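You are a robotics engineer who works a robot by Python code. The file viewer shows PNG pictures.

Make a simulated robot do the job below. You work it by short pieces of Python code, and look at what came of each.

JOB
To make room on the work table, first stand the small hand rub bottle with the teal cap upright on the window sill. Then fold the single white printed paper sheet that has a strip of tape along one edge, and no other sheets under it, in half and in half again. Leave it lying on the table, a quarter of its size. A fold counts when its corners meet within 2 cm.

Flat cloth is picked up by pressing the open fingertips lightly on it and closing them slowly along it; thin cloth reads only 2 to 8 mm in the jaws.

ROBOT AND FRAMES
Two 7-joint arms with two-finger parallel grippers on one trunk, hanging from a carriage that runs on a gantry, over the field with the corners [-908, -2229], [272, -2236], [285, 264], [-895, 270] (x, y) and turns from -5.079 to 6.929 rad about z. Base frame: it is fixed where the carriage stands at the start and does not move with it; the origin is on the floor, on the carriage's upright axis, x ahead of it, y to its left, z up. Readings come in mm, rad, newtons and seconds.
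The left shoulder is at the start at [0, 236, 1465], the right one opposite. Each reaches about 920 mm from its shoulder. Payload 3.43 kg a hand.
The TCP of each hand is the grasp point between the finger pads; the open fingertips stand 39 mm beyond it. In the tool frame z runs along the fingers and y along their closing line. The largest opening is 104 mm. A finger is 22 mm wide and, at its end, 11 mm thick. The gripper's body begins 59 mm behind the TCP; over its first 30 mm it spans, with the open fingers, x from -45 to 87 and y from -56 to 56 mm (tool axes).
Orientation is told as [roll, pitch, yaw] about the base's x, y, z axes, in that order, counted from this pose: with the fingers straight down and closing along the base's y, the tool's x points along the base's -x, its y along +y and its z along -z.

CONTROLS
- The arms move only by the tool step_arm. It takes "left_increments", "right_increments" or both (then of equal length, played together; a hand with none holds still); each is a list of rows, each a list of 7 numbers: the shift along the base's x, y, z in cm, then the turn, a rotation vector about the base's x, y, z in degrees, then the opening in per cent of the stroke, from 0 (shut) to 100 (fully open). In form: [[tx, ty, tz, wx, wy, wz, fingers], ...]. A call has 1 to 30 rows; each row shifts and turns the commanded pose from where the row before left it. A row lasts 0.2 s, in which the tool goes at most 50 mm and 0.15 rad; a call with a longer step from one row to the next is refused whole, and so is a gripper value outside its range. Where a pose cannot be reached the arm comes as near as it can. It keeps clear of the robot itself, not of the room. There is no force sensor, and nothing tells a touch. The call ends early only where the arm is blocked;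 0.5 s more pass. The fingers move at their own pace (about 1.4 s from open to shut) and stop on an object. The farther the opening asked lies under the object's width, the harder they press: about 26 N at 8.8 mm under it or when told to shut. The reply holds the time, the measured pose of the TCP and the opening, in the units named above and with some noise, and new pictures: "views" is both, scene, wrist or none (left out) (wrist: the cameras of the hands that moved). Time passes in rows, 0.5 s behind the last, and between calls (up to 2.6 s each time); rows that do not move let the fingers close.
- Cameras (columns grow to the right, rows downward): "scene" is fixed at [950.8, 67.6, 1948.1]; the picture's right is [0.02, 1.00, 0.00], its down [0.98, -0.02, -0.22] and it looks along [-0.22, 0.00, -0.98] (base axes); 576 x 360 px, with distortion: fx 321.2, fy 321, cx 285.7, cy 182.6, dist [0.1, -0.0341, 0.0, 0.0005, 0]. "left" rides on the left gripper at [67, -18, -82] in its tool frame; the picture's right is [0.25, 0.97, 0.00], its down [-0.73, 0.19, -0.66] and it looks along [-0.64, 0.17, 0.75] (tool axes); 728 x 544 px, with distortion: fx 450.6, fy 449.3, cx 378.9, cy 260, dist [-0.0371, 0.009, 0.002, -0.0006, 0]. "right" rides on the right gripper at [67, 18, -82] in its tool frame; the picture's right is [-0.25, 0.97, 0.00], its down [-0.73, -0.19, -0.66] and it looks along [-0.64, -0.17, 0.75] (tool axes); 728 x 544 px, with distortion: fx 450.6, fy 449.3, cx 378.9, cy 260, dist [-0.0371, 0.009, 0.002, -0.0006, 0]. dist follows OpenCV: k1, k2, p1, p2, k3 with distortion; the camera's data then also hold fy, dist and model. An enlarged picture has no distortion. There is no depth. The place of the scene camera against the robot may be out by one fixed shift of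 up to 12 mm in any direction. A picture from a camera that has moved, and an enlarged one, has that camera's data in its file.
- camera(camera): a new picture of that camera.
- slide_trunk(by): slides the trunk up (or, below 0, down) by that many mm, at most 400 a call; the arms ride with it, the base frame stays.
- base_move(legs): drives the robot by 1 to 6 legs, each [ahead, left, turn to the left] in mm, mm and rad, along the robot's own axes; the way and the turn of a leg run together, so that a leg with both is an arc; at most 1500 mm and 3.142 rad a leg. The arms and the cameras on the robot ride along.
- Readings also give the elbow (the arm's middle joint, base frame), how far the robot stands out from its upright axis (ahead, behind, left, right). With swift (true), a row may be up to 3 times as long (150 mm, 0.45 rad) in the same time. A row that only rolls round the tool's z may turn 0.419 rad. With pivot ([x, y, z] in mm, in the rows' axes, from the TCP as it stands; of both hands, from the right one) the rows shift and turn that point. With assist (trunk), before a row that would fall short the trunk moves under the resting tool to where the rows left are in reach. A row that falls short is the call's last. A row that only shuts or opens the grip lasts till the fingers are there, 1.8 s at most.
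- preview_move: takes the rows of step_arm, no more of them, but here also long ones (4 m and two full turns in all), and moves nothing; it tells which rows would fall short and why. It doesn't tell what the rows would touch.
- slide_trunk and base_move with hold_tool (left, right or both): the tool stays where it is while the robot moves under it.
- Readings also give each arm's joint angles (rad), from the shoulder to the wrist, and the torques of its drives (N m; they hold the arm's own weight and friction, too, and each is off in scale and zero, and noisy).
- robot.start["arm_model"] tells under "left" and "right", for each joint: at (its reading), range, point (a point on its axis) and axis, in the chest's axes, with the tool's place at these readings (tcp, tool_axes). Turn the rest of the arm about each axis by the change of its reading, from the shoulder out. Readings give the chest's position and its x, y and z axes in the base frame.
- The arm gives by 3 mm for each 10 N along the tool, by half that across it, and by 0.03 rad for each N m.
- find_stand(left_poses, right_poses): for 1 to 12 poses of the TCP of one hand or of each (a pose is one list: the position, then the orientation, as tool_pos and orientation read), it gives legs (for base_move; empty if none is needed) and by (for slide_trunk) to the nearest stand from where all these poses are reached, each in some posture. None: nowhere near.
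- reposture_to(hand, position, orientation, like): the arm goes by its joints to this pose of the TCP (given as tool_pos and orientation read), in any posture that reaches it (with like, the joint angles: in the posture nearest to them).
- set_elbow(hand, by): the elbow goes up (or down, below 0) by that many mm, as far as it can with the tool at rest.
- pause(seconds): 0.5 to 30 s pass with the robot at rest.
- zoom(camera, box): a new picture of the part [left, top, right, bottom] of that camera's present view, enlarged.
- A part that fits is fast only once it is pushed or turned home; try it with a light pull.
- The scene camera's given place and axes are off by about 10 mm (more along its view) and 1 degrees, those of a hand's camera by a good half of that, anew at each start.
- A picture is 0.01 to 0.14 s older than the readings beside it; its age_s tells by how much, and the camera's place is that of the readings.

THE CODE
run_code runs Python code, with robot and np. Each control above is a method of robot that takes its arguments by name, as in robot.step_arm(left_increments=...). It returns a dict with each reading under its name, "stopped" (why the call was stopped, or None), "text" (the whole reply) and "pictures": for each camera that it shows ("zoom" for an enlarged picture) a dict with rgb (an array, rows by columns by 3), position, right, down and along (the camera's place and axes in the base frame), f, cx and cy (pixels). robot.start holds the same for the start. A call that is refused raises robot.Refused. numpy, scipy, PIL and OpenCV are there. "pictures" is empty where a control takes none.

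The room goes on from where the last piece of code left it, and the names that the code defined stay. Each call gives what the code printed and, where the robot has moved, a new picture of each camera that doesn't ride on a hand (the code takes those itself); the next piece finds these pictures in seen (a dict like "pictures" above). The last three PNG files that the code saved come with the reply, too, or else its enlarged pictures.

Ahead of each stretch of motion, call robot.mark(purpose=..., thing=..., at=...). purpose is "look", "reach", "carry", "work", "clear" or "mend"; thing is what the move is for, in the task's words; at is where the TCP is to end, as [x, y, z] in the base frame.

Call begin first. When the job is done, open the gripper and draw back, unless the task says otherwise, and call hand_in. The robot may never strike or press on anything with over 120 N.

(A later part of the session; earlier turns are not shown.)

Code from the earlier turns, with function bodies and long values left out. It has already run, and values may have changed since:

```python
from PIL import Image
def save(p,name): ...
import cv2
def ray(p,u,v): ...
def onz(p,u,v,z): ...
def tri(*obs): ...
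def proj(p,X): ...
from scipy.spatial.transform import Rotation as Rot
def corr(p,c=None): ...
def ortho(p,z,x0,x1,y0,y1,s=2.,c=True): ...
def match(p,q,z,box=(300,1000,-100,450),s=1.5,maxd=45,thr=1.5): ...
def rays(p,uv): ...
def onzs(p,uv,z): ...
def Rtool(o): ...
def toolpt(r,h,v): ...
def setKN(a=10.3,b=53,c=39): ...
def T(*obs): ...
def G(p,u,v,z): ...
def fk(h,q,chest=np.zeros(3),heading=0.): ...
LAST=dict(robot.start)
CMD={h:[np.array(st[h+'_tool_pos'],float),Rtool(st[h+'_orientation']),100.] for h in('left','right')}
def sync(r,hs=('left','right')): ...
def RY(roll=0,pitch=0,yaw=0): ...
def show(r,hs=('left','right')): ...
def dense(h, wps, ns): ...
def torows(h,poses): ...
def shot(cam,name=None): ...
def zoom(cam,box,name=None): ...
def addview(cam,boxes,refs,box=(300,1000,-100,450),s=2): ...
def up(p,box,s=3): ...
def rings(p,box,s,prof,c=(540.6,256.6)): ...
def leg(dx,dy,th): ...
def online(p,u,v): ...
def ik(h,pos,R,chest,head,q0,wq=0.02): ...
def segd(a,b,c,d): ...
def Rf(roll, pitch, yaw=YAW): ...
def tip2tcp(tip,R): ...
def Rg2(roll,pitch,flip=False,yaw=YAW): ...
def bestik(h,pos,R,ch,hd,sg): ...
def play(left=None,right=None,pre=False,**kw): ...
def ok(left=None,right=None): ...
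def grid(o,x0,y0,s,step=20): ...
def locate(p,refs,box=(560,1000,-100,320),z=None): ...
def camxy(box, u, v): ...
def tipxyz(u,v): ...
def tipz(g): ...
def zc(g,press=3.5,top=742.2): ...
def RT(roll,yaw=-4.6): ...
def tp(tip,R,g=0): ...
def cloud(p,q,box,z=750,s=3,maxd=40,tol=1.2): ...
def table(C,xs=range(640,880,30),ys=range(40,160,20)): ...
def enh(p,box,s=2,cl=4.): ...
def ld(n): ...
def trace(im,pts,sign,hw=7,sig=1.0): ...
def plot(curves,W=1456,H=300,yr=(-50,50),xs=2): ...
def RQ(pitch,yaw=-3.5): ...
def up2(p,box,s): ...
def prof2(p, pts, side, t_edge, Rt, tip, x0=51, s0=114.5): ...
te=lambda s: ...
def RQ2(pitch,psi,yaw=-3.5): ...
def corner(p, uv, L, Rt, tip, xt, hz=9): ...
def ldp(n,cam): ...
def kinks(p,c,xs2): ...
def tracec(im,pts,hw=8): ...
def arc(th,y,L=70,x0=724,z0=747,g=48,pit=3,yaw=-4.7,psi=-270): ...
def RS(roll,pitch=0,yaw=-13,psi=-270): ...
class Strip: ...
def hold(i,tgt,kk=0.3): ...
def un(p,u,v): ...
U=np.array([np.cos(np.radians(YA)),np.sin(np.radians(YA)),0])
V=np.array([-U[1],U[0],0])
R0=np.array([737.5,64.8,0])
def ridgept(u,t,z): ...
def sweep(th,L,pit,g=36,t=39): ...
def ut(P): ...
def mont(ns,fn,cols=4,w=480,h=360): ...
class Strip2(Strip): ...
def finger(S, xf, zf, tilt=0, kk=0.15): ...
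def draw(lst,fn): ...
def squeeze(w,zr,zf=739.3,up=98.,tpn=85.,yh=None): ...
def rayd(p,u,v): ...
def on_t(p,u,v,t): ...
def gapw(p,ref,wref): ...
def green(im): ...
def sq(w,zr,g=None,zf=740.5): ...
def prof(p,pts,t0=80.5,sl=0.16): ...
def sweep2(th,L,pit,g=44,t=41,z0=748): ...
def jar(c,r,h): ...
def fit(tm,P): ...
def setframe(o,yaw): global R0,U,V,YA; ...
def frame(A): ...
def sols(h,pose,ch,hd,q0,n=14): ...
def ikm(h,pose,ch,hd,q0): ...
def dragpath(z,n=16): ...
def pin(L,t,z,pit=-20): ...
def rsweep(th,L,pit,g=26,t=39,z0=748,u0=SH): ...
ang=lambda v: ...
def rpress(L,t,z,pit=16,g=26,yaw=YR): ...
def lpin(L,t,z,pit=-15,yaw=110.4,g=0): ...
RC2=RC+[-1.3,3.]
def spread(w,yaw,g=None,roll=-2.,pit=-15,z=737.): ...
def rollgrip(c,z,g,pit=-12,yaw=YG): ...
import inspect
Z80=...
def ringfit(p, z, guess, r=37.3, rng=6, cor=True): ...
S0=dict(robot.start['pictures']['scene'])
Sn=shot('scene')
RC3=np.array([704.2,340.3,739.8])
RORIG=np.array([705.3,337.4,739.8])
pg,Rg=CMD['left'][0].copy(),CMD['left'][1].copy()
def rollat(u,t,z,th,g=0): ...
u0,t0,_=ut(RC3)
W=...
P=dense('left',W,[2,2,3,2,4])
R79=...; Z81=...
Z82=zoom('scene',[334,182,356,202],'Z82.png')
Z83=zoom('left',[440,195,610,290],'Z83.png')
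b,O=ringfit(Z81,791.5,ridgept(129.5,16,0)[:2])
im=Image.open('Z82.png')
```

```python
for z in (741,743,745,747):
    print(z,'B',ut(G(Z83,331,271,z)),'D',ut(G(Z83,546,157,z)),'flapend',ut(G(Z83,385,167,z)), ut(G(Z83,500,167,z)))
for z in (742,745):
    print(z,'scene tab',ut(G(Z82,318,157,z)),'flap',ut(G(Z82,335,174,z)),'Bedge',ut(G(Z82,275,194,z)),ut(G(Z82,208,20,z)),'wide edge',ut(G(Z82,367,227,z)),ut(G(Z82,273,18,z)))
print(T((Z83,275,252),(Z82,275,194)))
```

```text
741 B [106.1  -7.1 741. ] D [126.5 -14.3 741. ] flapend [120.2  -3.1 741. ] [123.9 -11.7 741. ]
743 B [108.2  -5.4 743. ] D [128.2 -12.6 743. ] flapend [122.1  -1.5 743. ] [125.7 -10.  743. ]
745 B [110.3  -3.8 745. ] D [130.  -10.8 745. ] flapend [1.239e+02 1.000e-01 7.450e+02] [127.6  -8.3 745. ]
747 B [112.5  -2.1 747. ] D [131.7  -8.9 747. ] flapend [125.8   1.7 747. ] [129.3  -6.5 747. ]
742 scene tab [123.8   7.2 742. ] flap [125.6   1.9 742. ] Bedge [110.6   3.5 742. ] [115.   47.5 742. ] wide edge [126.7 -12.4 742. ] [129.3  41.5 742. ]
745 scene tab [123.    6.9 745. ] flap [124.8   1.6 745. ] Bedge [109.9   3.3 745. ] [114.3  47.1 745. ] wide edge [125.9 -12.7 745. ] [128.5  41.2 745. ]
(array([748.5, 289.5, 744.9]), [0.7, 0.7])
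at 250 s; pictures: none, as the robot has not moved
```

```python
for nm,pts,z in [('top edge',[(488,118),(493,160),(503,205),(512,247)],745),('bottom edge',[(540,45),(570,95),(600,150),(641,220)],742),('ridge',[(148,141),(310,70),(472,5)],750)]:
    print(nm,[ut(G(R79,*p,z))[:2].tolist() for p in pts])
for z in (880,920):
    print(z,'right box',[ut(G(Z81,*p,z))[:2].tolist() for p in [(222,176),(238,255)]],'left box',[ut(G(Z81,*p,z))[:2].tolist() for p in [(253,88),(285,144)]])
def draw(im,u0,u1,t0,t1,z,p,s=5):
    us=np.arange(u0,u1,1/s);ts=np.arange(t1,t0,-1/s)
    TT,UU=np.meshgrid(ts,us,indexing='ij')
    P=R0[None,:]+UU.ravel()[:,None]*U+TT.ravel()[:,None]*V;P[:,2]=z
    q=corr(p);uv=proj(q,P).astype(np.float32);uv[((P-q['position'])@q['along'])<1]=-1000
    O=cv2.remap(np.ascontiguousarray(p['rgb']).astype(np.uint8),uv[:,0].reshape(UU.shape),uv[:,1].reshape(UU.shape),cv2.INTER_CUBIC)
    for u in range(int(np.ceil(u0/20)*20),u1,20):
        x=int((u-u0)*s);cv2.line(O,(x,0),(x,O.shape[0]),(255,255,0),1);cv2.putText(O,str(u),(x+2,12),0,0.45,(255,0,0),1)
    for t in range(int(np.ceil(t0/20)*20),t1,20):
        y=int((t1-t)*s);cv2.line(O,(0,y),(O.shape[1],y),(255,255,0),1);cv2.putText(O,str(t),(2,y-2),0,0.45,(255,0,0),1)
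    if im: Image.fromarray(O).save(im)
    return O
draw('o.png',-15,145,-30,110,743,R79);
```

```text
top edge [[46.3, 67.1], [60.5, 63.1], [80.6, 58.9], [104.7, 53.7]]
bottom edge [[36.7, 83.7], [54.1, 86.2], [78.1, 89.1], [122.1, 95.4]]
ridge [[1.6, 1.4], [9.1, 42.5], [15.5, 74.8]]
880 right box [[69.1, 37.4], [60.2, 4.8]] left box [[97.6, 65.8], [99.1, 38.7]]
920 right box [[59.9, 32.1], [51.3, 0.7]] left box [[87.3, 59.5], [88.6, 33.4]]
at 250 s; pictures: o.png
```

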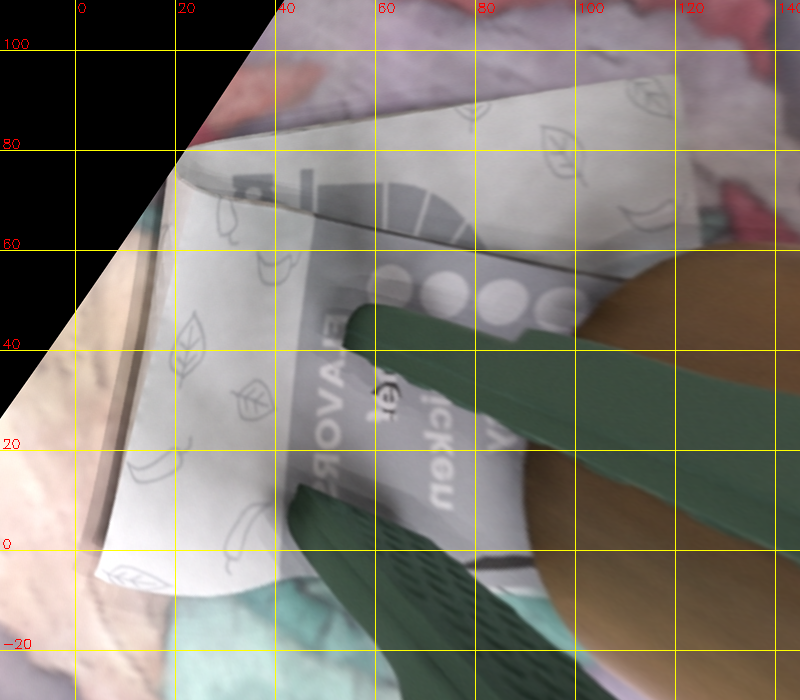

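```python
w=rollat(129.5,16,742.0,1.0)
robot.mark(purpose='work',thing='paper sheet (hold the folded half down with the tape roll)',at=[float(v) for v in w[0]])
r=play(left=dense('left',[w],[2]))
hv=rpress(50,82,762,pit=15,g=0,yaw=95)
P=dense('right',[rpress(47,30,756,pit=16,g=24,yaw=95),rpress(44,52,775,pit=15.5,g=12,yaw=95),rpress(48,79,772,pit=15,g=0,yaw=95),hv],[3,2,2,1])
ok(right=P+dense('right',[rpress(50,82,737,pit=15,g=0,yaw=95)],[6])[-1:])
```

```text
t 250.9 stopped None base [268.5, 191.9, 0.012] chest [267.7, 188.8, 1262.1]
left [691.9, 286.3, 784.5] [ -0.2 -13.2 -62. ] w 12.3 elbow [301.0, 417.0, 956.3] q [-0.24 -0.25  0.52  1.5   2.67  1.97  1.67] tau [-1.1, 9.68, 12.8, 11.42, 0.28, 0.07, -0.24]
every row is in reach
at 251 s; pictures: scene
```

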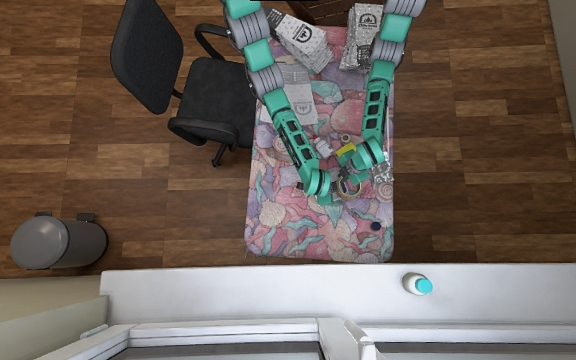

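```python
print(CMD['left'][0])
pm0=np.array([666.7,324.3,780.5]);Rm0=Rtool(np.radians([0,-11.7,-62.2]))
def rim(r=None):
    r=r or LAST
    p=np.array(r['left_tool_pos']);R=Rtool(r['left_orientation']);Q=R@Rm0.T
    c=p+Q@(RC3-pm0)
    return [ut(c+Q@(41.8*d)).tolist() for d in (0*U,-U,U,V,-V)]
print(rim())
```

```text
[689.88228292 285.9106707  784.61647567]
[[128.6, 15.3, 743.7], [86.8, 15.2, 744.8], [170.3, 15.4, 742.7], [128.4, 57.1, 743.8], [128.7, -26.5, 743.7]]
at 251 s; pictures: none, as the robot has not moved
```

```python
w=rollat(129.5,16,739.8,0.7)
robot.mark(purpose='work',thing='paper sheet (hold the folded half down with the tape roll)',at=[float(v) for v in w[0]])
r=play(left=dense('left',[w],[2]))
print(CMD['left'][0],rim())
print('right',r['right_tool_pos'],r['right_joint torques'])
```

```text
t 251.7 stopped None base [268.5, 191.9, 0.012] chest [267.7, 188.9, 1262.1]
left [691.8, 285.4, 782.9] [  0.1 -12.9 -62.1] w 12.3 elbow [298.9, 418.1, 958.9] q [-0.25 -0.26  0.51  1.5   2.66  1.96  1.68] tau [-0.92, 9.0, 11.67, 10.61, 0.32, 0.1, -0.27]
[689.96949527 285.70527612 782.41778993] [[127.9, 15.5, 742.4], [86.1, 15.5, 743.3], [169.7, 15.6, 741.5], [127.8, 57.3, 742.2], [128.0, -26.3, 742.5]]
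right [748.7, 225.2, 770.0] [-1.82, 15.82, 12.4, 7.45, 0.44, 0.06, 0.03]
at 252 s; pictures: scene
```

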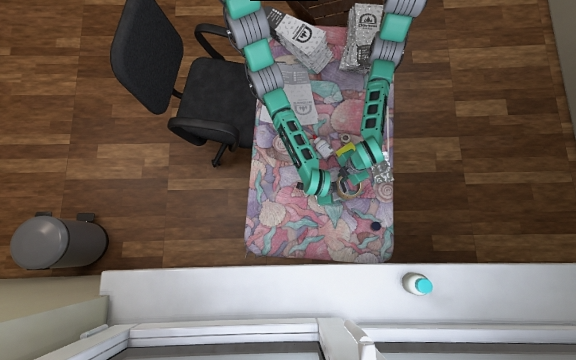

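```python
hv=rpress(49,81,768,pit=15,g=0,yaw=95)
P=dense('right',[rpress(47,30,756,pit=16,g=24,yaw=95),rpress(44,50,777,pit=15.5,g=12,yaw=95),hv],[3,2,3])
robot.mark(purpose='reach',thing='paper sheet (pin the lower half)',at=[float(v) for v in hv[0]])
if ok(right=P):
    r=play(right=P)
    print(r['left_tool_pos'],r['left_joint torques'])
    R80=shot('right','R80.png');Z84=zoom('scene',[306,164,362,208],'Z84.png');Z85=zoom('left',[440,195,610,290],'Z85.png')
```

```text
every row is in reach
t 253.7 stopped None base [268.5, 191.9, 0.012] chest [267.5, 189.1, 1262.1]
right [701.1, 206.8, 791.8] [ -0.1 -14.8  95.1] w 0.0 elbow [358.7, 0.1, 964.6] q [-0.42  0.04  0.35  1.37  2.7   2.05  1.25] tau [-0.61, 16.43, 14.68, 9.51, 0.36, 0.23, -0.03]
[690.0, 286.9, 781.7] [-1.4, 9.62, 12.01, 10.68, 0.31, 0.18, -0.25]
at 254 s; pictures: scene, R80.png, Z84.png, Z85.png
```

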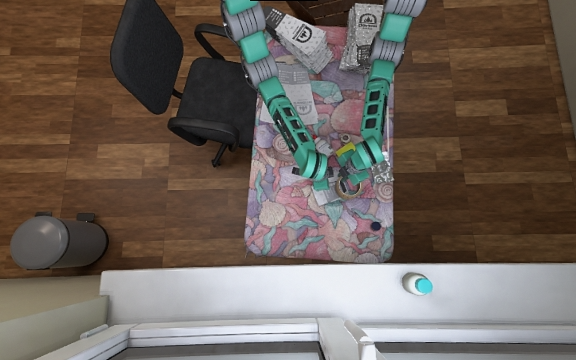

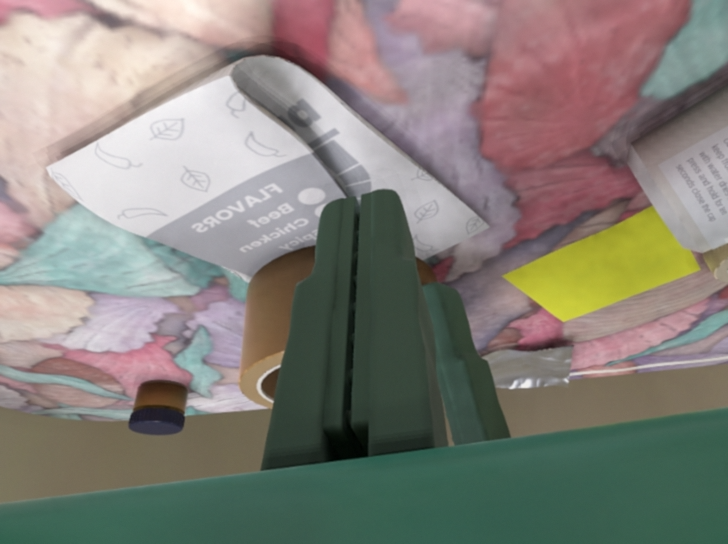

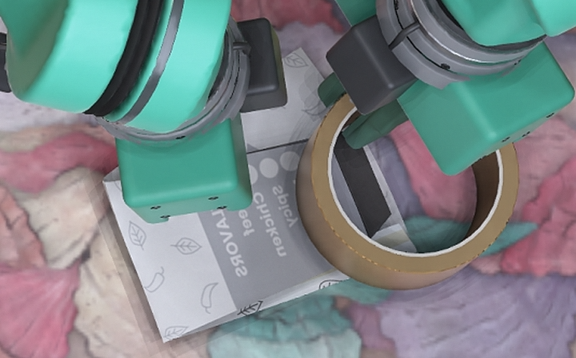

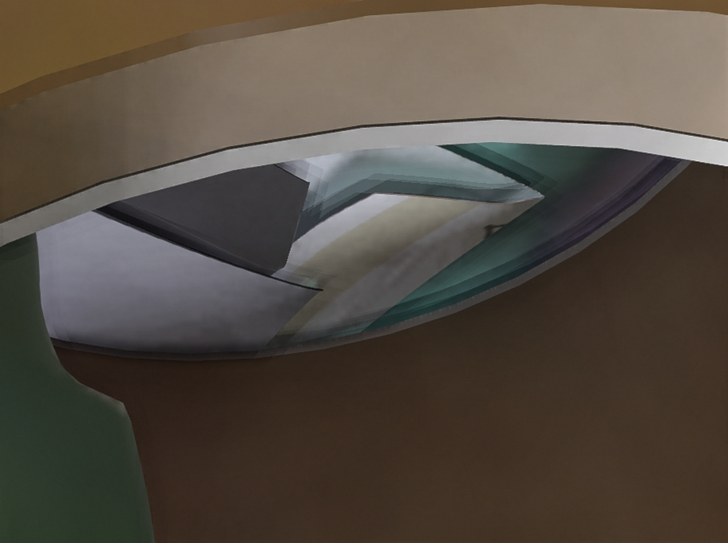

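```python
Z86=zoom('scene',[334,182,356,202],'Z86.png')
im=Image.open('Z86.png'); im.resize((im.width*2,im.height*2),Image.BICUBIC).save('Z86b.png')
Z87=zoom('right',[200,40,420,240],'Z87.png')
for nm,a,b in [('ridge open end',(Z84,164,342),(R80,47,167)),('ridge fold end',(Z84,104,179),(R80,232,70)),('N',(Z84,300,47),(R80,489,228))]:
    P_,e=T(a,b);print(nm,ut(P_),e)
for z in (742,744,746,748): print(z,'B',ut(G(Z85,324,290,z)),'D',ut(G(Z85,543,197,z)),'tab',ut(G(Z85,310,182,z)))
```

```text
ridge open end [  0.8  -2.  748.3] [0.4, 0.4]
ridge fold end [  5.6  75.9 763.7] [0.2, 0.2]
N [119.9  97.  744.6] [0.8, 0.8]
742 B [108.   -3.4 742. ] D [125.6 -12.9 742. ] tab [119.9   5.7 742. ]
744 B [110.1  -1.7 744. ] D [127.4 -11.  744. ] tab [121.8   7.2 744. ]
746 B [ 1.121e+02 -1.000e-01  7.460e+02] D [129.1  -9.2 746. ] tab [123.7   8.7 746. ]
748 B [114.2   1.5 748. ] D [130.9  -7.4 748. ] tab [125.5  10.2 748. ]
at 254 s; pictures: Z86.png, Z86b.png, Z87.png
```

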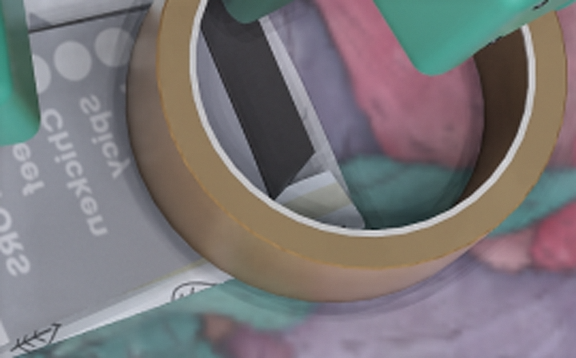

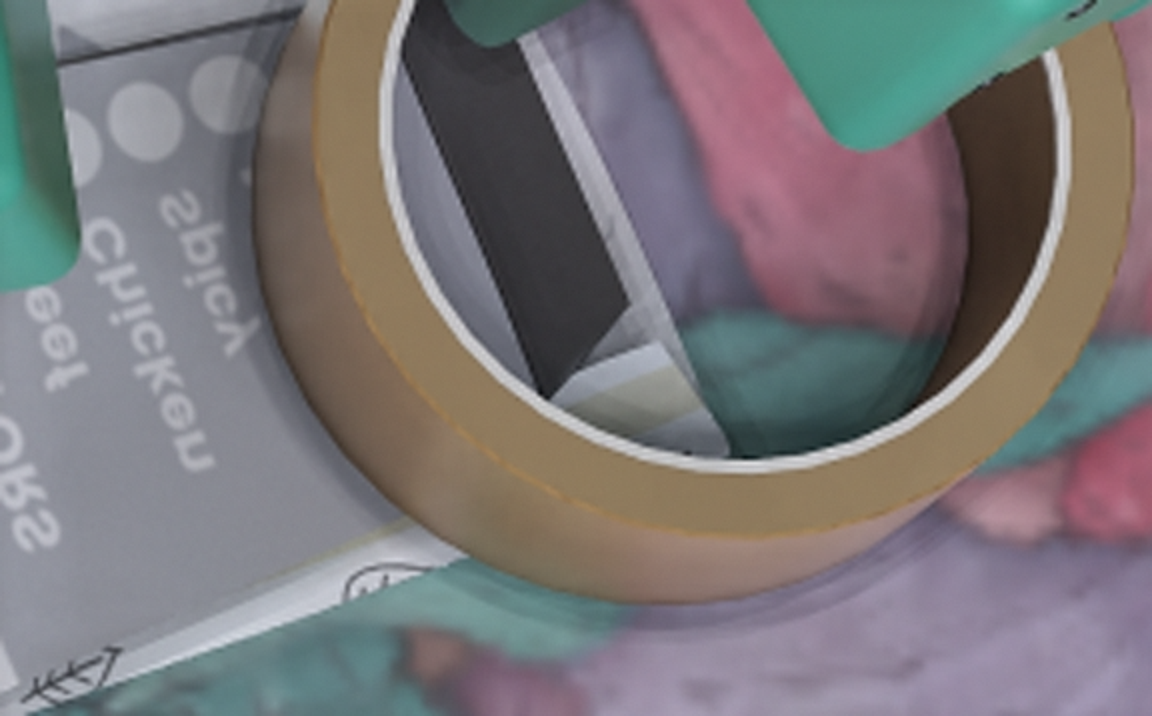

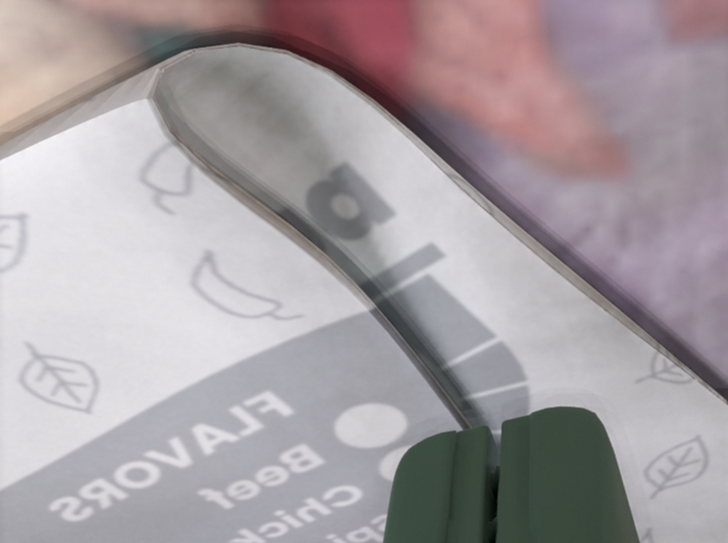

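```python
for z in (746,750,754,758): print(z,[ut(G(Z87,*p,z))[:2].tolist() for p in [(300,240),(375,305),(465,425)]])
print('bottom edge',[ut(G(Z87,*p,743))[:2].tolist() for p in [(400,122),(500,220),(600,305),(720,400)]])
print('scene top edge',[ut(G(Z86,*p,747))[:2].tolist() for p in [(30,33),(145,7)]])
print([ut(toolpt(LAST,'right',v)).tolist() for v in [(10,-11,20.5),(10,11,20.5),(-10,-11,20.5),(-10,11,20.5)]])
```

```text
746 [[33.9, 64.7], [45.9, 65.5], [68.8, 62.1]]
750 [[31.7, 67.0], [43.3, 67.7], [65.2, 64.5]]
754 [[29.4, 69.3], [40.5, 70.0], [61.8, 66.8]]
758 [[27.2, 71.5], [37.9, 72.3], [58.2, 69.2]]
bottom edge [[30.3, 81.5], [46.5, 83.1], [64.0, 86.0], [88.1, 90.9]]
scene top edge [[74.3, 61.5], [101.8, 55.8]]
[[45.0, 69.5, 769.4], [51.8, 90.4, 769.4], [63.4, 63.6, 774.5], [70.2, 84.5, 774.5]]
at 254 s; pictures: none, as the robot has not moved
```

```python
pn=rpress(54,83,737.5,pit=15,g=0,yaw=95)
P=dense('right',[rpress(54,83.5,752,pit=15,g=0,yaw=95),pn],[2,3])
robot.mark(purpose='work',thing='paper sheet (pin the lower half)',at=[float(v) for v in pn[0]])
if ok(right=P):
    r=play(right=P)
    print(ut(toolpt(LAST,'right',(10,0,20.5))))
    print(r['left_tool_pos'],r['left_joint torques'])
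    R81=shot('right','R81.png');Z88=zoom('scene',[316,170,360,204],'Z88.png');Z89=zoom('left',[440,195,610,290],'Z89.png')
```

```text
every row is in reach
t 255.0 stopped None base [268.5, 191.9, 0.012] chest [267.3, 188.8, 1262.3]
right [695.5, 212.3, 763.6] [ -0.1 -14.9  95.1] w 0.0 elbow [358.4, -4.0, 960.4] q [-0.43  0.04  0.31  1.34  2.74  1.96  1.3 ] tau [-1.43, 13.7, 11.99, 7.48, 0.06, -0.38, -0.03]
[ 55.7  83.  741.2]
[689.9, 286.6, 781.8] [-1.48, 9.22, 12.1, 11.1, 0.48, 0.12, -0.21]
at 255 s; pictures: scene, R81.png, Z88.png, Z89.png
```

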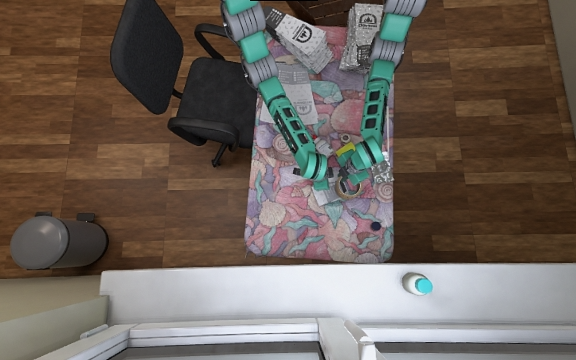

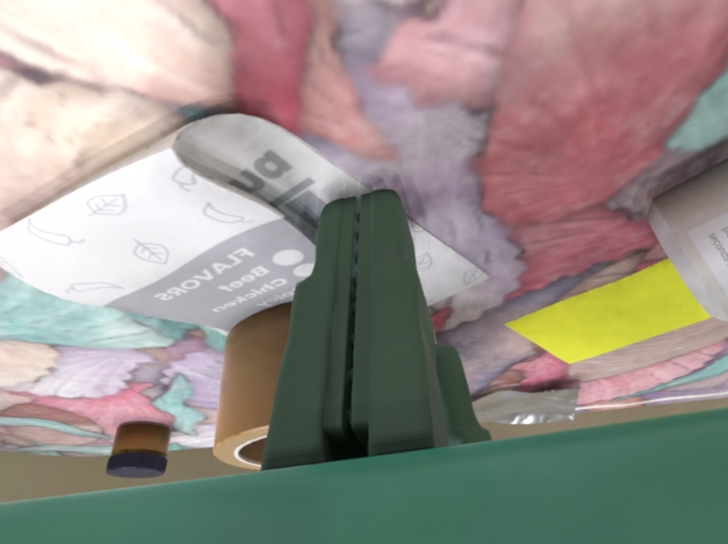

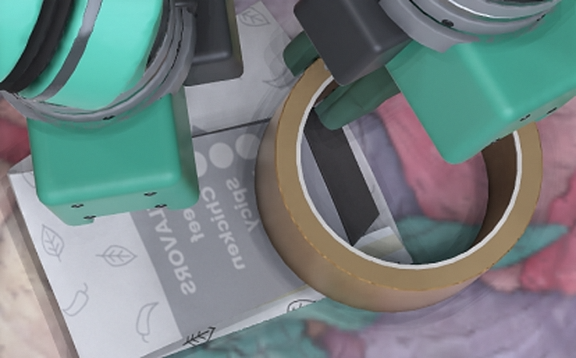

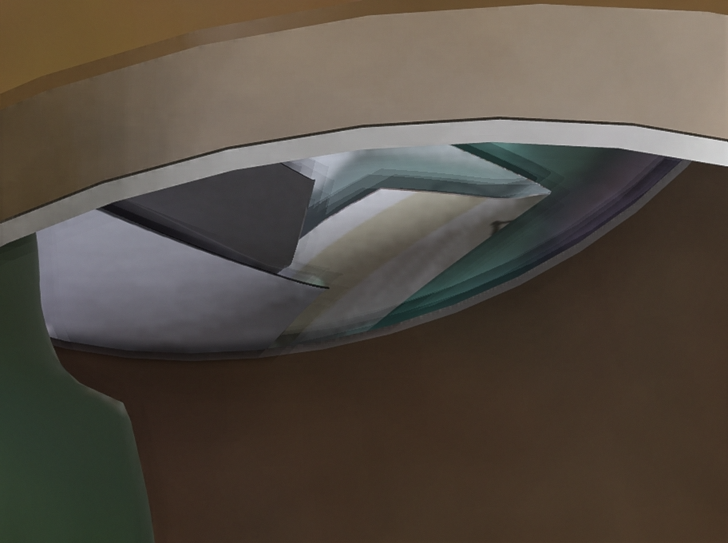

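```python
w=rollat(135.5,12.5,739.8,0.7)
robot.mark(purpose='work',thing='paper sheet (draw the corners together)',at=[float(v) for v in w[0]])
r=play(left=dense('left',[w],[4]))
print(rim()); print(r['right_tool_pos'])
R82=shot('right','R82.png');Z90=zoom('scene',[316,170,360,204],'Z90.png');Z91=zoom('left',[440,195,610,290],'Z91.png')
```

```text
t 256.0 stopped None base [268.5, 191.9, 0.012] chest [267.4, 188.9, 1262.0]
left [691.0, 290.7, 781.1] [  0.1 -12.8 -62.2] w 12.3 elbow [300.9, 417.3, 958.5] q [-0.23 -0.26  0.52  1.5   2.67  1.96  1.66] tau [-0.49, 9.56, 12.74, 11.14, 0.1, 0.16, -0.15]
[[133.1, 14.3, 740.5], [91.3, 14.2, 741.3], [174.9, 14.3, 739.7], [133.1, 56.1, 740.4], [133.2, -27.5, 740.6]]
[695.8, 212.5, 763.6]
at 256 s; pictures: scene, R82.png, Z90.png, Z91.png
```

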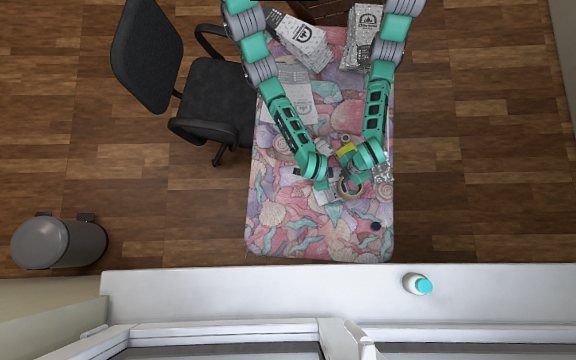

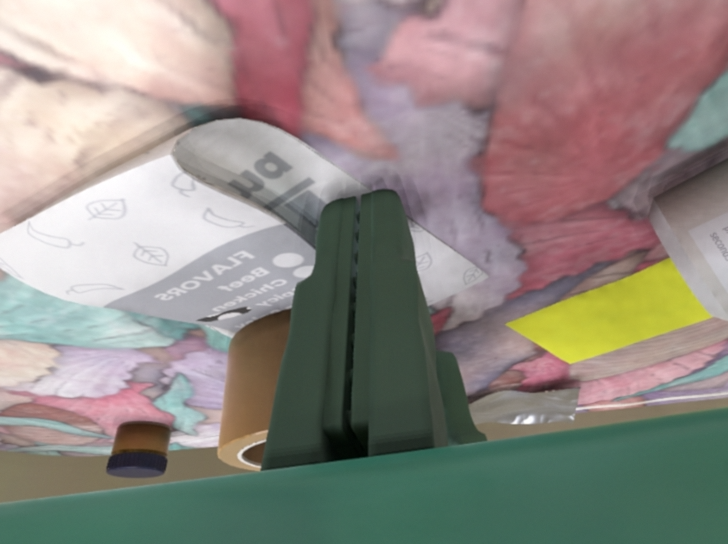

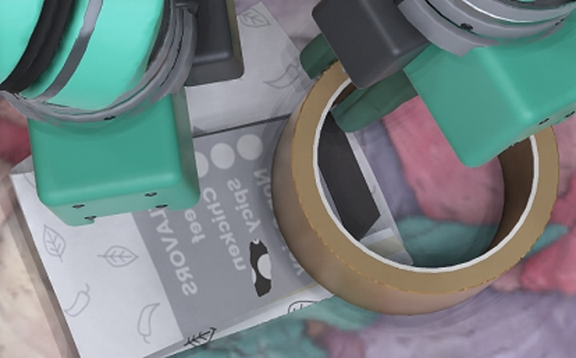

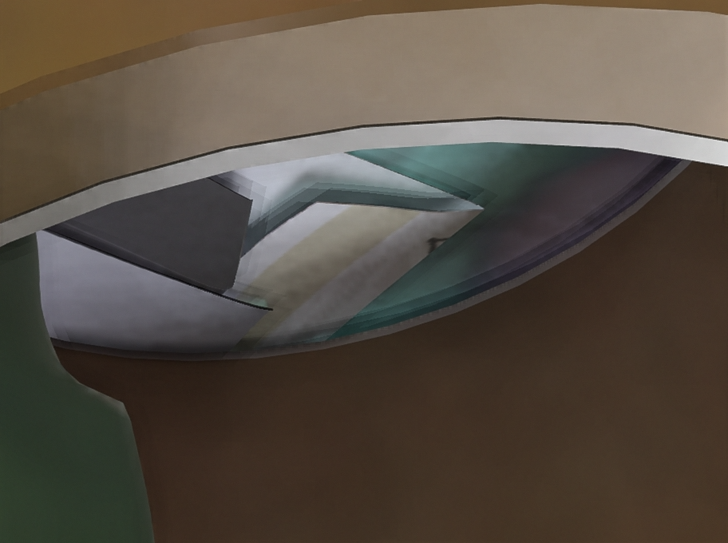

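```python
b,O=ringfit(Z90,790,ridgept(134,14,0)[:2]);print('ring',b,ut([b[1],b[2],790]))
def lrear(L,t,z,pit=2,yaw=100,g=0,roll=0):
    R=RS(roll,pit,yaw,-180); return tp(ridgept(L,t,z)+10*R[:,0],R,g)
def boxpts(p,R,x=(-45,87),y=(-56,56),z=(-59,-150),n=9):
    g=np.array(np.meshgrid(np.linspace(*x,14),np.linspace(*y,13),np.linspace(*z,n))).reshape(3,-1).T
    return p+g@R.T
from scipy.spatial import cKDTree
pr,Rr=np.array(LAST['right_tool_pos']),Rtool(LAST['right_orientation'])
tr=cKDTree(boxpts(pr,Rr))
print('now',tr.query(boxpts(*CMD['left'][:2]))[0].min())
for yaw in (95,100,110,118):
    for pit in (2,0,-12):
        out=[]
        for z in (800,770,743):
            p,R,g=lrear(103,22,z,pit,yaw); out.append(round(tr.query(boxpts(p,R))[0].min(),1))
        print(yaw,pit,out)
p,R,g=lrear(103,22,800,2,97);print(R[:,0],R[:,2])
```

```text
ring [ 75.41 728.8  307.43] [134.5  13.8 790. ]
now 8.177119517398337
95 2 [np.float64(6.2), np.float64(6.5), np.float64(3.8)]
95 0 [np.float64(8.9), np.float64(6.1), np.float64(4.2)]
95 -12 [np.float64(26.6), np.float64(19.3), np.float64(14.2)]
100 2 [np.float64(2.1), np.float64(5.2), np.float64(1.2)]
100 0 [np.float64(4.4), np.float64(4.3), np.float64(2.1)]
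100 -12 [np.float64(22.1), np.float64(14.4), np.float64(9.5)]
110 2 [np.float64(3.1), np.float64(2.8), np.float64(2.7)]
110 0 [np.float64(4.2), np.float64(2.8), np.float64(3.6)]
110 -12 [np.float64(14.4), np.float64(6.1), np.float64(5.2)]
118 2 [np.float64(3.1), np.float64(3.0), np.float64(1.2)]
118 0 [np.float64(3.7), np.float64(3.1), np.float64(2.2)]
118 -12 [np.float64(7.8), np.float64(2.2), np.float64(3.3)]
[-0.1217951   0.99194152  0.0348995 ] [-0.00425318  0.03463936 -0.99939083]
at 256 s; pictures: none, as the robot has not moved
```

```python
def handpts(p,R):
    a=[boxpts(np.zeros(3),np.eye(3),(-26,26),(-56,56),(-59,-115),10),boxpts(np.zeros(3),np.eye(3),(-45,0),(-21,21),(-59,-120),10),boxpts(np.zeros(3),np.eye(3),(20,87),(-35,35),(-59,-110),8)]
    th=np.linspace(0,2*np.pi,48);a.append(np.array([[47*np.cos(t),47*np.sin(t),z] for t in th for z in np.arange(-230,-105,8)]))
    return p+np.vstack(a)@R.T
tr=cKDTree(handpts(pr,Rr))
print('now',tr.query(handpts(*CMD['left'][:2]))[0].min())
for yaw in (95,100,110):
    for pit in (2,0,-12):
        print(yaw,pit,[float(round(tr.query(handpts(*lrear(103,22,z,pit,yaw)[:2]))[0].min(),1)) for z in (800,770,743)])
p0,R0_,_=CMD['left']
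Wl=[(p0,R0_,30),(p0+np.array([-1,2,22])+0,R0_,30),(p0+np.array([-2,4,44]),R0_,26),lrear(106,24,802,0,100,0)]
P=dense('left',Wl,[1,2,2,4])
ok(left=P+[lrear(104,22,z,1.5,99,0) for z in (780,760,740)])
```

```text
now 19.36123050050221
95 2 [5.5, 3.3, 2.7]
95 0 [8.3, 2.9, 2.4]
95 -12 [26.3, 18.7, 13.9]
100 2 [5.9, 5.3, 4.9]
100 0 [7.9, 5.0, 4.6]
100 -12 [24.8, 17.2, 12.5]
110 2 [10.3, 4.1, 2.1]
110 0 [11.7, 6.1, 2.9]
110 -12 [22.7, 15.4, 11.4]
every row is in reach
at 256 s; pictures: scene
```

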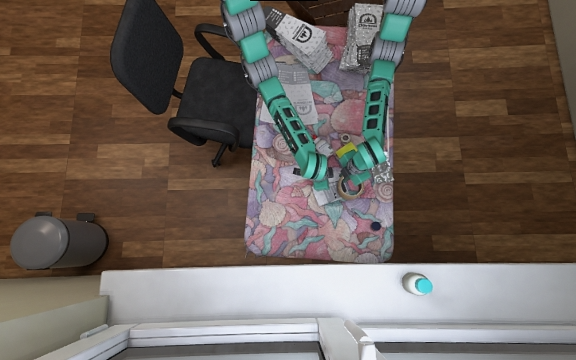

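```python
RC4=ridgept(134.5,13.8,0)[:2]
def fingpts(p,R):
    tipz=20.5
    a=[boxpts(np.zeros(3),np.eye(3),(-9,9),(-11,11),(tipz,tipz-8),3),boxpts(np.zeros(3),np.eye(3),(-11,11),(-12,12),(tipz-8,tipz-26),5),boxpts(np.zeros(3),np.eye(3),(-11,11),(-18,18),(tipz-26,tipz-60),8)]
    return p+np.vstack(a)@R.T
def ringclear(p,R,c=RC4):
    F=fingpts(p,R);F=F[F[:,2]<791]
    return round(float(37.3-np.linalg.norm(F[:,:2]-c,axis=1).max()),1) if len(F) else 99
for roll in (-6,6):
    p,R,g=lrear(107,20,743,3,100,0,roll);print(roll,'z axis . V',round(R[:,2]@V,3))
for roll in (0,4,7,-4,-7):
  for yaw in (100,113):
    for L,t in ((107,20),(107,14),(110,14)):
        ps=[lrear(L,t,z,2,yaw,0,roll)[:2] for z in (790,770,742)]
        print(roll,yaw,L,t,'hand',[float(round(tr.query(handpts(*q))[0].min(),1)) for q in ps],'ring',[ringclear(*q) for q in ps[1:]])
```

```text
-6 z axis . V -0.113
6 z axis . V 0.09
0 100 107 20 hand [7.7, 6.0, 5.4] ring [5.1, 1.6]
0 100 107 14 hand [13.1, 11.4, 10.8] ring [3.7, -0.7]
0 100 110 14 hand [14.1, 11.2, 10.2] ring [6.5, 2.0]
0 113 107 20 hand [9.7, 5.2, 1.2] ring [3.0, -1.3]
0 113 107 14 hand [11.5, 6.7, 2.3] ring [5.8, 2.1]
0 113 110 14 hand [14.2, 9.2, 4.8] ring [8.5, 4.7]
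4 100 107 20 hand [12.7, 11.1, 11.6] ring [4.4, -0.4]
4 100 107 14 hand [18.4, 17.0, 14.1] ring [2.7, -3.1]
4 100 110 14 hand [18.9, 16.7, 16.5] ring [5.5, -0.5]
4 113 107 20 hand [12.6, 7.4, 2.6] ring [3.6, 0.4]
4 113 107 14 hand [14.3, 9.0, 4.1] ring [5.2, 0.3]
4 113 110 14 hand [17.1, 11.9, 6.7] ring [7.9, 2.7]
7 100 107 20 hand [16.6, 15.1, 12.6] ring [4.0, -1.9]
7 100 107 14 hand [22.5, 20.0, 14.4] ring [2.1, -4.8]
7 100 110 14 hand [22.7, 20.8, 17.3] ring [4.9, -2.3]
7 113 107 20 hand [14.2, 9.2, 3.5] ring [3.8, 1.2]
7 113 107 14 hand [16.0, 10.9, 5.5] ring [4.7, -1.2]
7 113 110 14 hand [18.8, 13.6, 8.1] ring [7.4, 1.1]
-4 100 107 20 hand [4.4, 1.6, 1.2] ring [4.5, -0.3]
-4 100 107 14 hand [8.3, 5.7, 3.5] ring [4.2, 1.0]
-4 100 110 14 hand [10.1, 6.0, 3.4] ring [7.1, 3.7]
-4 113 107 20 hand [7.5, 2.7, 2.5] ring [2.1, -3.7]
-4 113 107 14 hand [9.1, 3.9, 3.0] ring [5.0, 0.1]
-4 113 110 14 hand [12.0, 6.8, 4.1] ring [7.7, 2.5]
-7 100 107 20 hand [3.8, 1.3, 0.5] ring [4.1, -1.8]
-7 100 107 14 hand [5.8, 1.7, 0.9] ring [4.5, 1.9]
-7 100 110 14 hand [8.5, 3.3, 2.1] ring [7.3, 4.6]
-7 113 107 20 hand [4.4, 1.9, 0.3] ring [1.5, -5.4]
-7 113 107 14 hand [6.9, 2.9, 1.2] ring [4.6, -1.4]
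-7 113 110 14 hand [9.6, 4.7, 1.2] ring [7.2, 0.9]
at 256 s; pictures: none, as the robot has not moved
```

```python
p0,R0_,_=CMD['left']
hvl=lrear(112,15,800,0,101,0,1)
Wl=[(p0,R0_,30),(p0+np.array([-1,2,22]),R0_,30),(p0+np.array([-2,4,44]),R0_,26),hvl]
P=[(p0,R0_,30)]+dense('left',Wl[1:],[2,2,4])
P=[(p,R,(30 if i<4 else g)) for i,(p,R,g) in enumerate(P)]
print([float(round(tr.query(handpts(p,R))[0].min(),1)) for p,R,g in P],[round(g) for p,R,g in P])
robot.mark(purpose='reach',thing='paper sheet (top half, inside the ring of the roll)',at=[float(v) for v in hvl[0]])
if ok(left=P):
    r=play(left=P)
    L83=shot('left','L83.png');R83=shot('right','R83.png');Z92=zoom('scene',[316,170,360,204],'Z92.png')
```

```text
[19.4, 23.4, 27.0, 30.3, 33.1, 29.3, 25.0, 22.0, 19.9] [30, 30, 30, 30, 26, 20, 13, 6, 0]
every row is in reach
t 258.9 stopped None base [268.5, 191.9, 0.012] chest [267.5, 188.9, 1262.1]
left [735.4, 295.9, 820.3] [ -1.1   0.  -79.2] w 0.1 elbow [378.0, 394.8, 985.8] q [-0.27 -0.03  0.62  1.21  2.32  2.29  1.19] tau [-1.01, 12.98, 14.32, 11.64, 0.18, 0.1, -0.18]
at 259 s; pictures: scene, L83.png, R83.png, Z92.png
```

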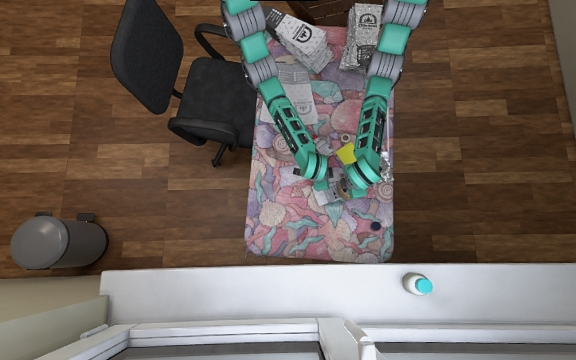

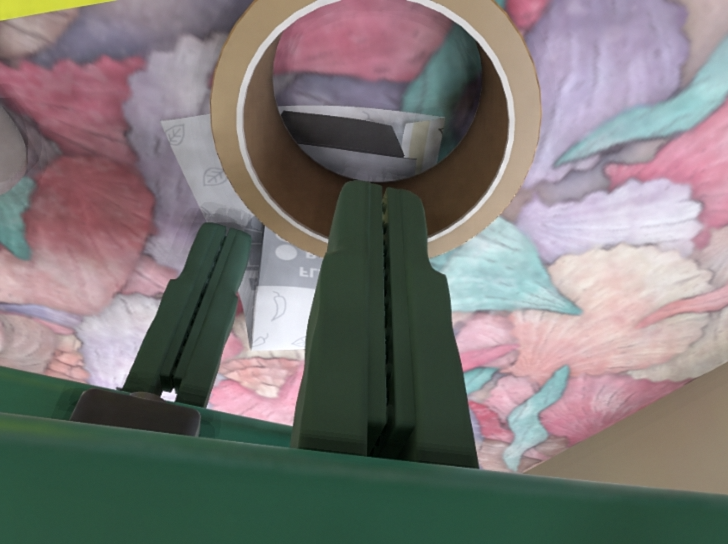

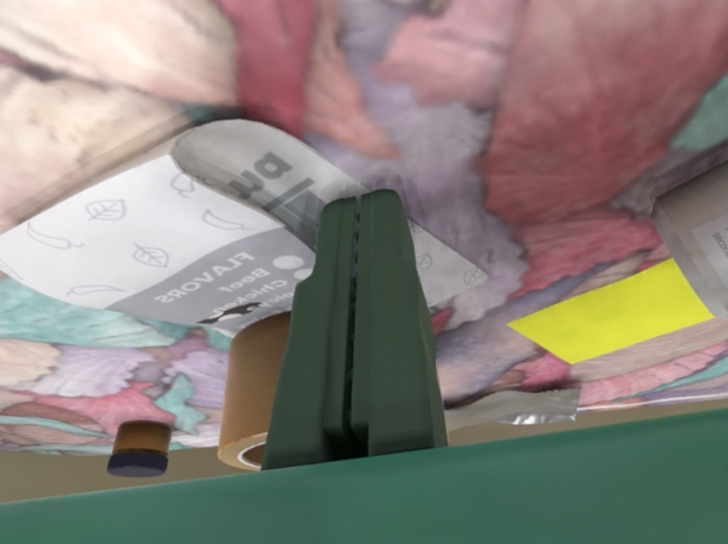

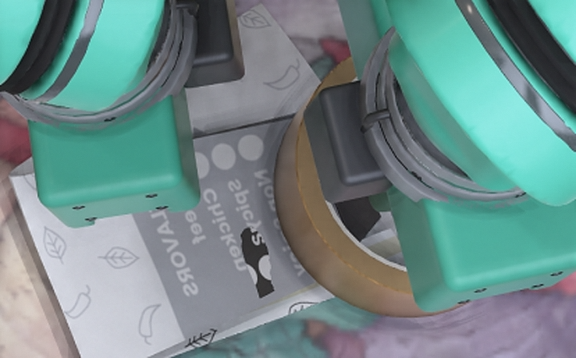

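```python
Z93=zoom('left',[270,60,490,200],'Z93.png')
draw('o.png',85,150,-30,60,743.5,Z93,s=8);
print([ut(toolpt(LAST,'left',v)).tolist() for v in [(10,-11,20.5),(10,11,20.5),(-10,-11,20.5),(-10,11,20.5)]])
b,O=ringfit(L83,789.5,RC4,rng=8);print('ring by left cam',b,ut([b[1],b[2],790]))
```

```text
[[133.5, 21.3, 800.0], [128.8, -0.2, 799.6], [113.9, 25.5, 800.0], [109.3, 4.0, 799.6]]
ring by left cam [ 86.48 727.54 310.72] [138.   13.7 790. ]
at 259 s; pictures: Z93.png, o.png
```

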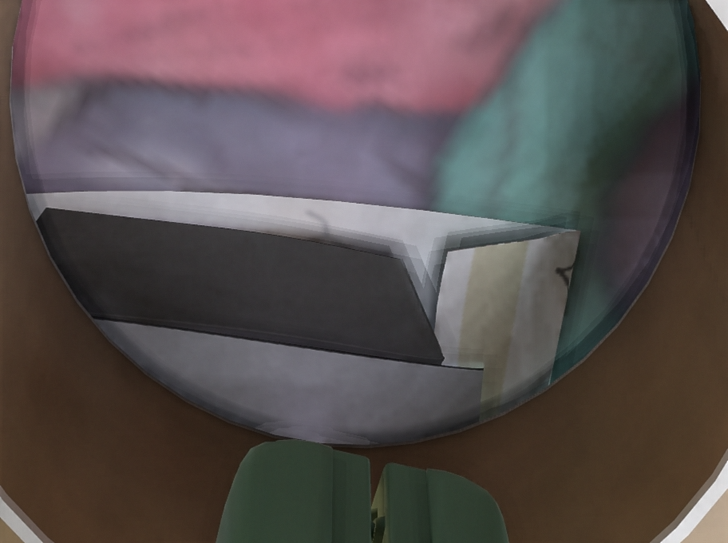

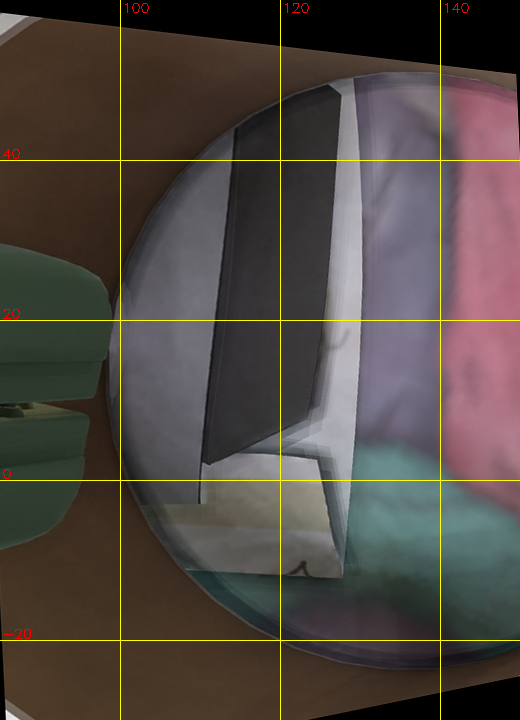

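```python
RC4=ridgept(135.5,13.8,0)[:2]
def fingpts(p,R):
    tipz=20.5
    a=[boxpts(np.zeros(3),np.eye(3),(-9,9),(-11,11),(tipz,tipz-8),3),boxpts(np.zeros(3),np.eye(3),(-11,11),(-11.5,11.5),(tipz-8,tipz-24),5),boxpts(np.zeros(3),np.eye(3),(-11,11),(-14.5,14.5),(tipz-24,tipz-60),8)]
    return p+np.vstack(a)@R.T
Wd=[lrear(109,17,775,1,104,0,0),lrear(106,18.5,752,1.5,105,0,0),lrear(105.5,18.5,740,1.5,105,0,0)]
P=dense('left',Wd,[2,2,3])
print([float(round(tr.query(handpts(p,R))[0].min(),1)) for p,R,g in P],[ringclear(p,R,RC4) for p,R,g in P])
robot.mark(purpose='reach',thing='paper sheet (top half, inside the ring of the roll)',at=[float(v) for v in Wd[-1][0]])
if min(ringclear(p,R,RC4) for p,R,g in P)>0 and ok(left=P[:5]):
    r=play(left=P[:5])
    L84=shot('left','L84.png');Z94=zoom('scene',[316,160,366,204],'Z94.png')
    print([ut(toolpt(LAST,'left',v)).tolist() for v in [(10,-11,20.5),(10,11,20.5),(-10,-11,20.5),(-10,11,20.5)]])
```

```text
[14.5, 11.1, 9.9, 7.5, 7.0, 6.7, 6.6] [9.9, 6.7, 3.8, 2.2, 1.7, 1.5, 1.4]
every row is in reach
t 260.2 stopped None base [268.4, 191.9, 0.012] chest [267.7, 189.1, 1262.5]
left [738.4, 287.4, 774.7] [  0.2   1.  -74.9] w 0.1 elbow [373.4, 393.1, 981.7] q [-0.3   0.01  0.51  1.18  2.4   2.11  1.41] tau [-0.99, 6.61, 7.65, 6.9, 0.09, -0.43, -0.22]
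[[124.0, 22.2, 754.3], [121.0, 0.4, 754.4], [104.2, 24.9, 754.0], [101.2, 3.2, 754.1]]
at 260 s; pictures: scene, L84.png, Z94.png
```

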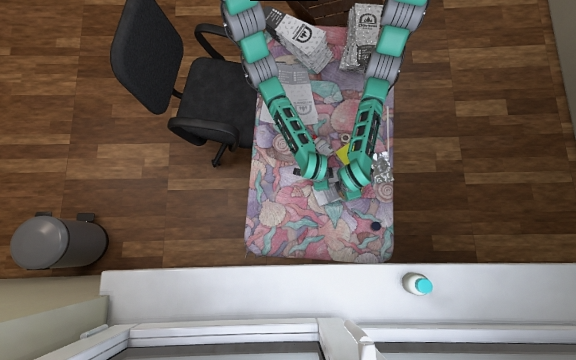

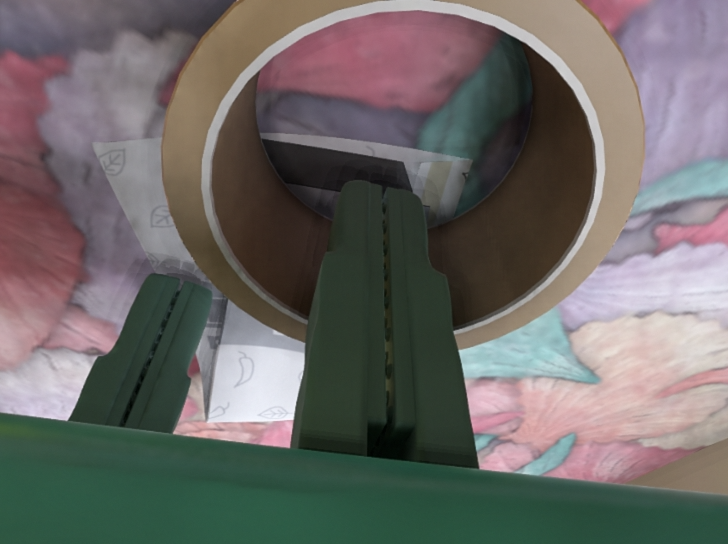

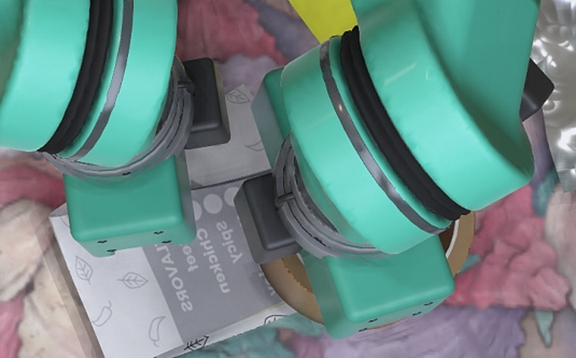

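```python
print(r['text'][-1500:])
print(CMD['left'][0], r['right_tool_pos'], r['right_joint torques'])
R84=shot('right','R84.png');Z95=zoom('left',[200,200,560,440],'Z95.png')
b,O=ringfit(L84,789.5,RC4,rng=8);print('ring by left cam',b,ut([b[1],b[2],790]))
```

```text
time_s: 260.2
left_tool_pos: [738.4, 287.4, 774.7]
left_orientation: [0.004, 0.017, -1.308]
left_grip_width: 0.1
left_joint angles: [-0.302, 0.009, 0.51, 1.182, 2.403, 2.107, 1.407]
left_joint torques: [-0.99, 6.61, 7.65, 6.9, 0.09, -0.43, -0.22]
left_elbow: [373.4, 393.1, 981.7]
right_tool_pos: [696.6, 212.1, 763.9]
right_orientation: [-0.003, -0.258, 1.662]
right_grip_width: 0.0
right_joint angles: [-0.433, 0.042, 0.311, 1.342, 2.745, 1.953, 1.304]
right_joint torques: [-1.48, 13.31, 11.85, 7.43, 0.37, -0.18, -0.02]
right_elbow: [360.9, -2.1, 958.0]
left joints allow a turn about the tool's z of: [4.538, -1.571]
trunk travel left (down, up): [-274.0, 366.0]
robot x, y, heading: [268.4, 191.9, 0.012]
stands out: [531.0, 94.0, 325.0, 330.0]
chest position: [267.7, 189.1, 1262.5]
chest axes: [[1.0, 0.0077, 0.0005], [-0.0077, 1.0, 0.0001], [-0.0004, -0.0001, 1.0]]
[733.16165547 288.28501943 766.90852875] [696.6, 212.1, 763.9] [-1.48, 13.31, 11.85, 7.43, 0.37, -0.18, -0.02]
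ring by left cam [ 39.93 728.4  308.39] [135.5  13.8 790. ]
at 260 s; pictures: R84.png, Z95.png
```

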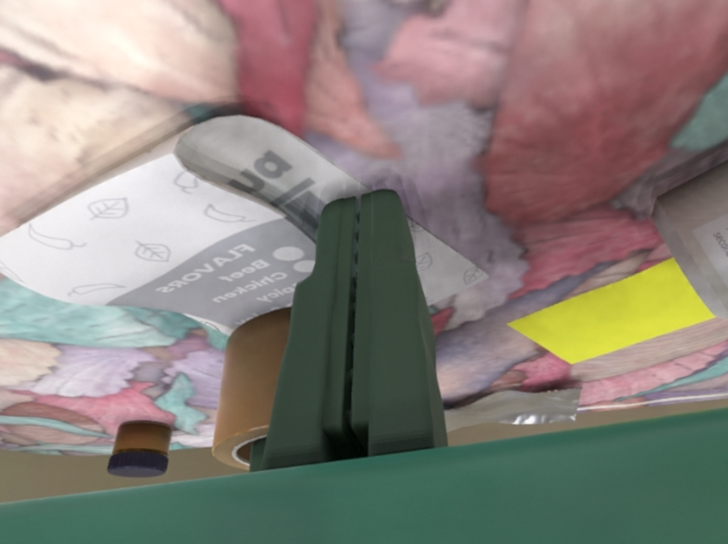

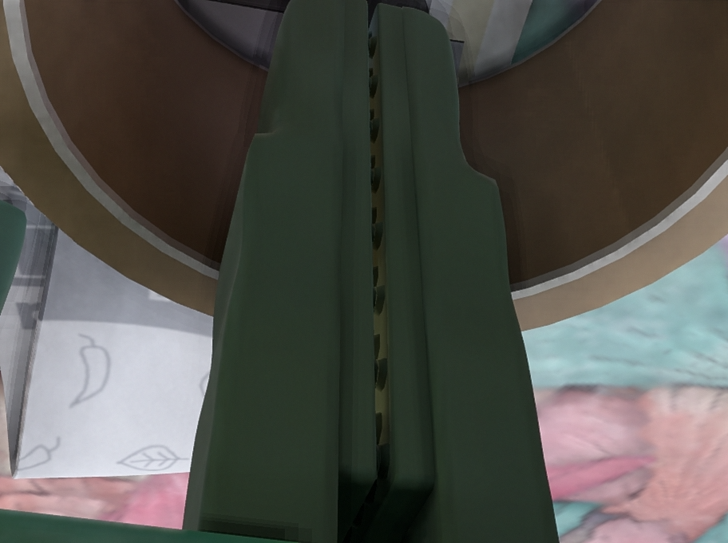

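```python
Wd=[lrear(106.5,18.3,758,1.3,105,0,0),lrear(111.5,17.3,758,1.5,110,0,0),lrear(111.5,17.3,748,1.5,110,0,0)]
P=dense('left',Wd,[1,1,2])
print([float(round(tr.query(handpts(p,R))[0].min(),1)) for p,R,g in P])
robot.mark(purpose='mend',thing='paper sheet (top half, inside the ring of the roll)',at=[float(v) for v in Wd[-1][0]])
if ok(left=P):
    r=play(left=P)
    L85=shot('left','L85.png');Z96=zoom('left',[270,100,510,240],'Z96.png')
    print([ut(toolpt(LAST,'left',v)).tolist() for v in [(10,-11,20.5),(10,11,20.5),(-10,-11,20.5),(-10,11,20.5)]])
    print(r['right_tool_pos'], r['right_joint torques'])
```

```text
[9.5, 9.8, 8.8, 8.5]
every row is in reach
t 261.3 stopped None base [268.5, 191.9, 0.012] chest [267.5, 188.9, 1262.1]
left [731.0, 293.5, 768.4] [  0.    1.5 -70. ] w 0.1 elbow [371.8, 394.2, 974.3] q [-0.29 -0.    0.5   1.19  2.4   2.11  1.48] tau [-0.95, 12.42, 14.11, 12.26, 0.03, 0.11, -0.15]
[[131.9, 27.7, 748.2], [130.7, 5.7, 748.2], [111.9, 28.7, 747.6], [110.8, 6.7, 747.6]]
[696.5, 212.0, 763.9] [-1.18, 13.28, 11.68, 7.64, 0.27, -0.04, 0.01]
at 261 s; pictures: scene, L85.png, Z96.png
```

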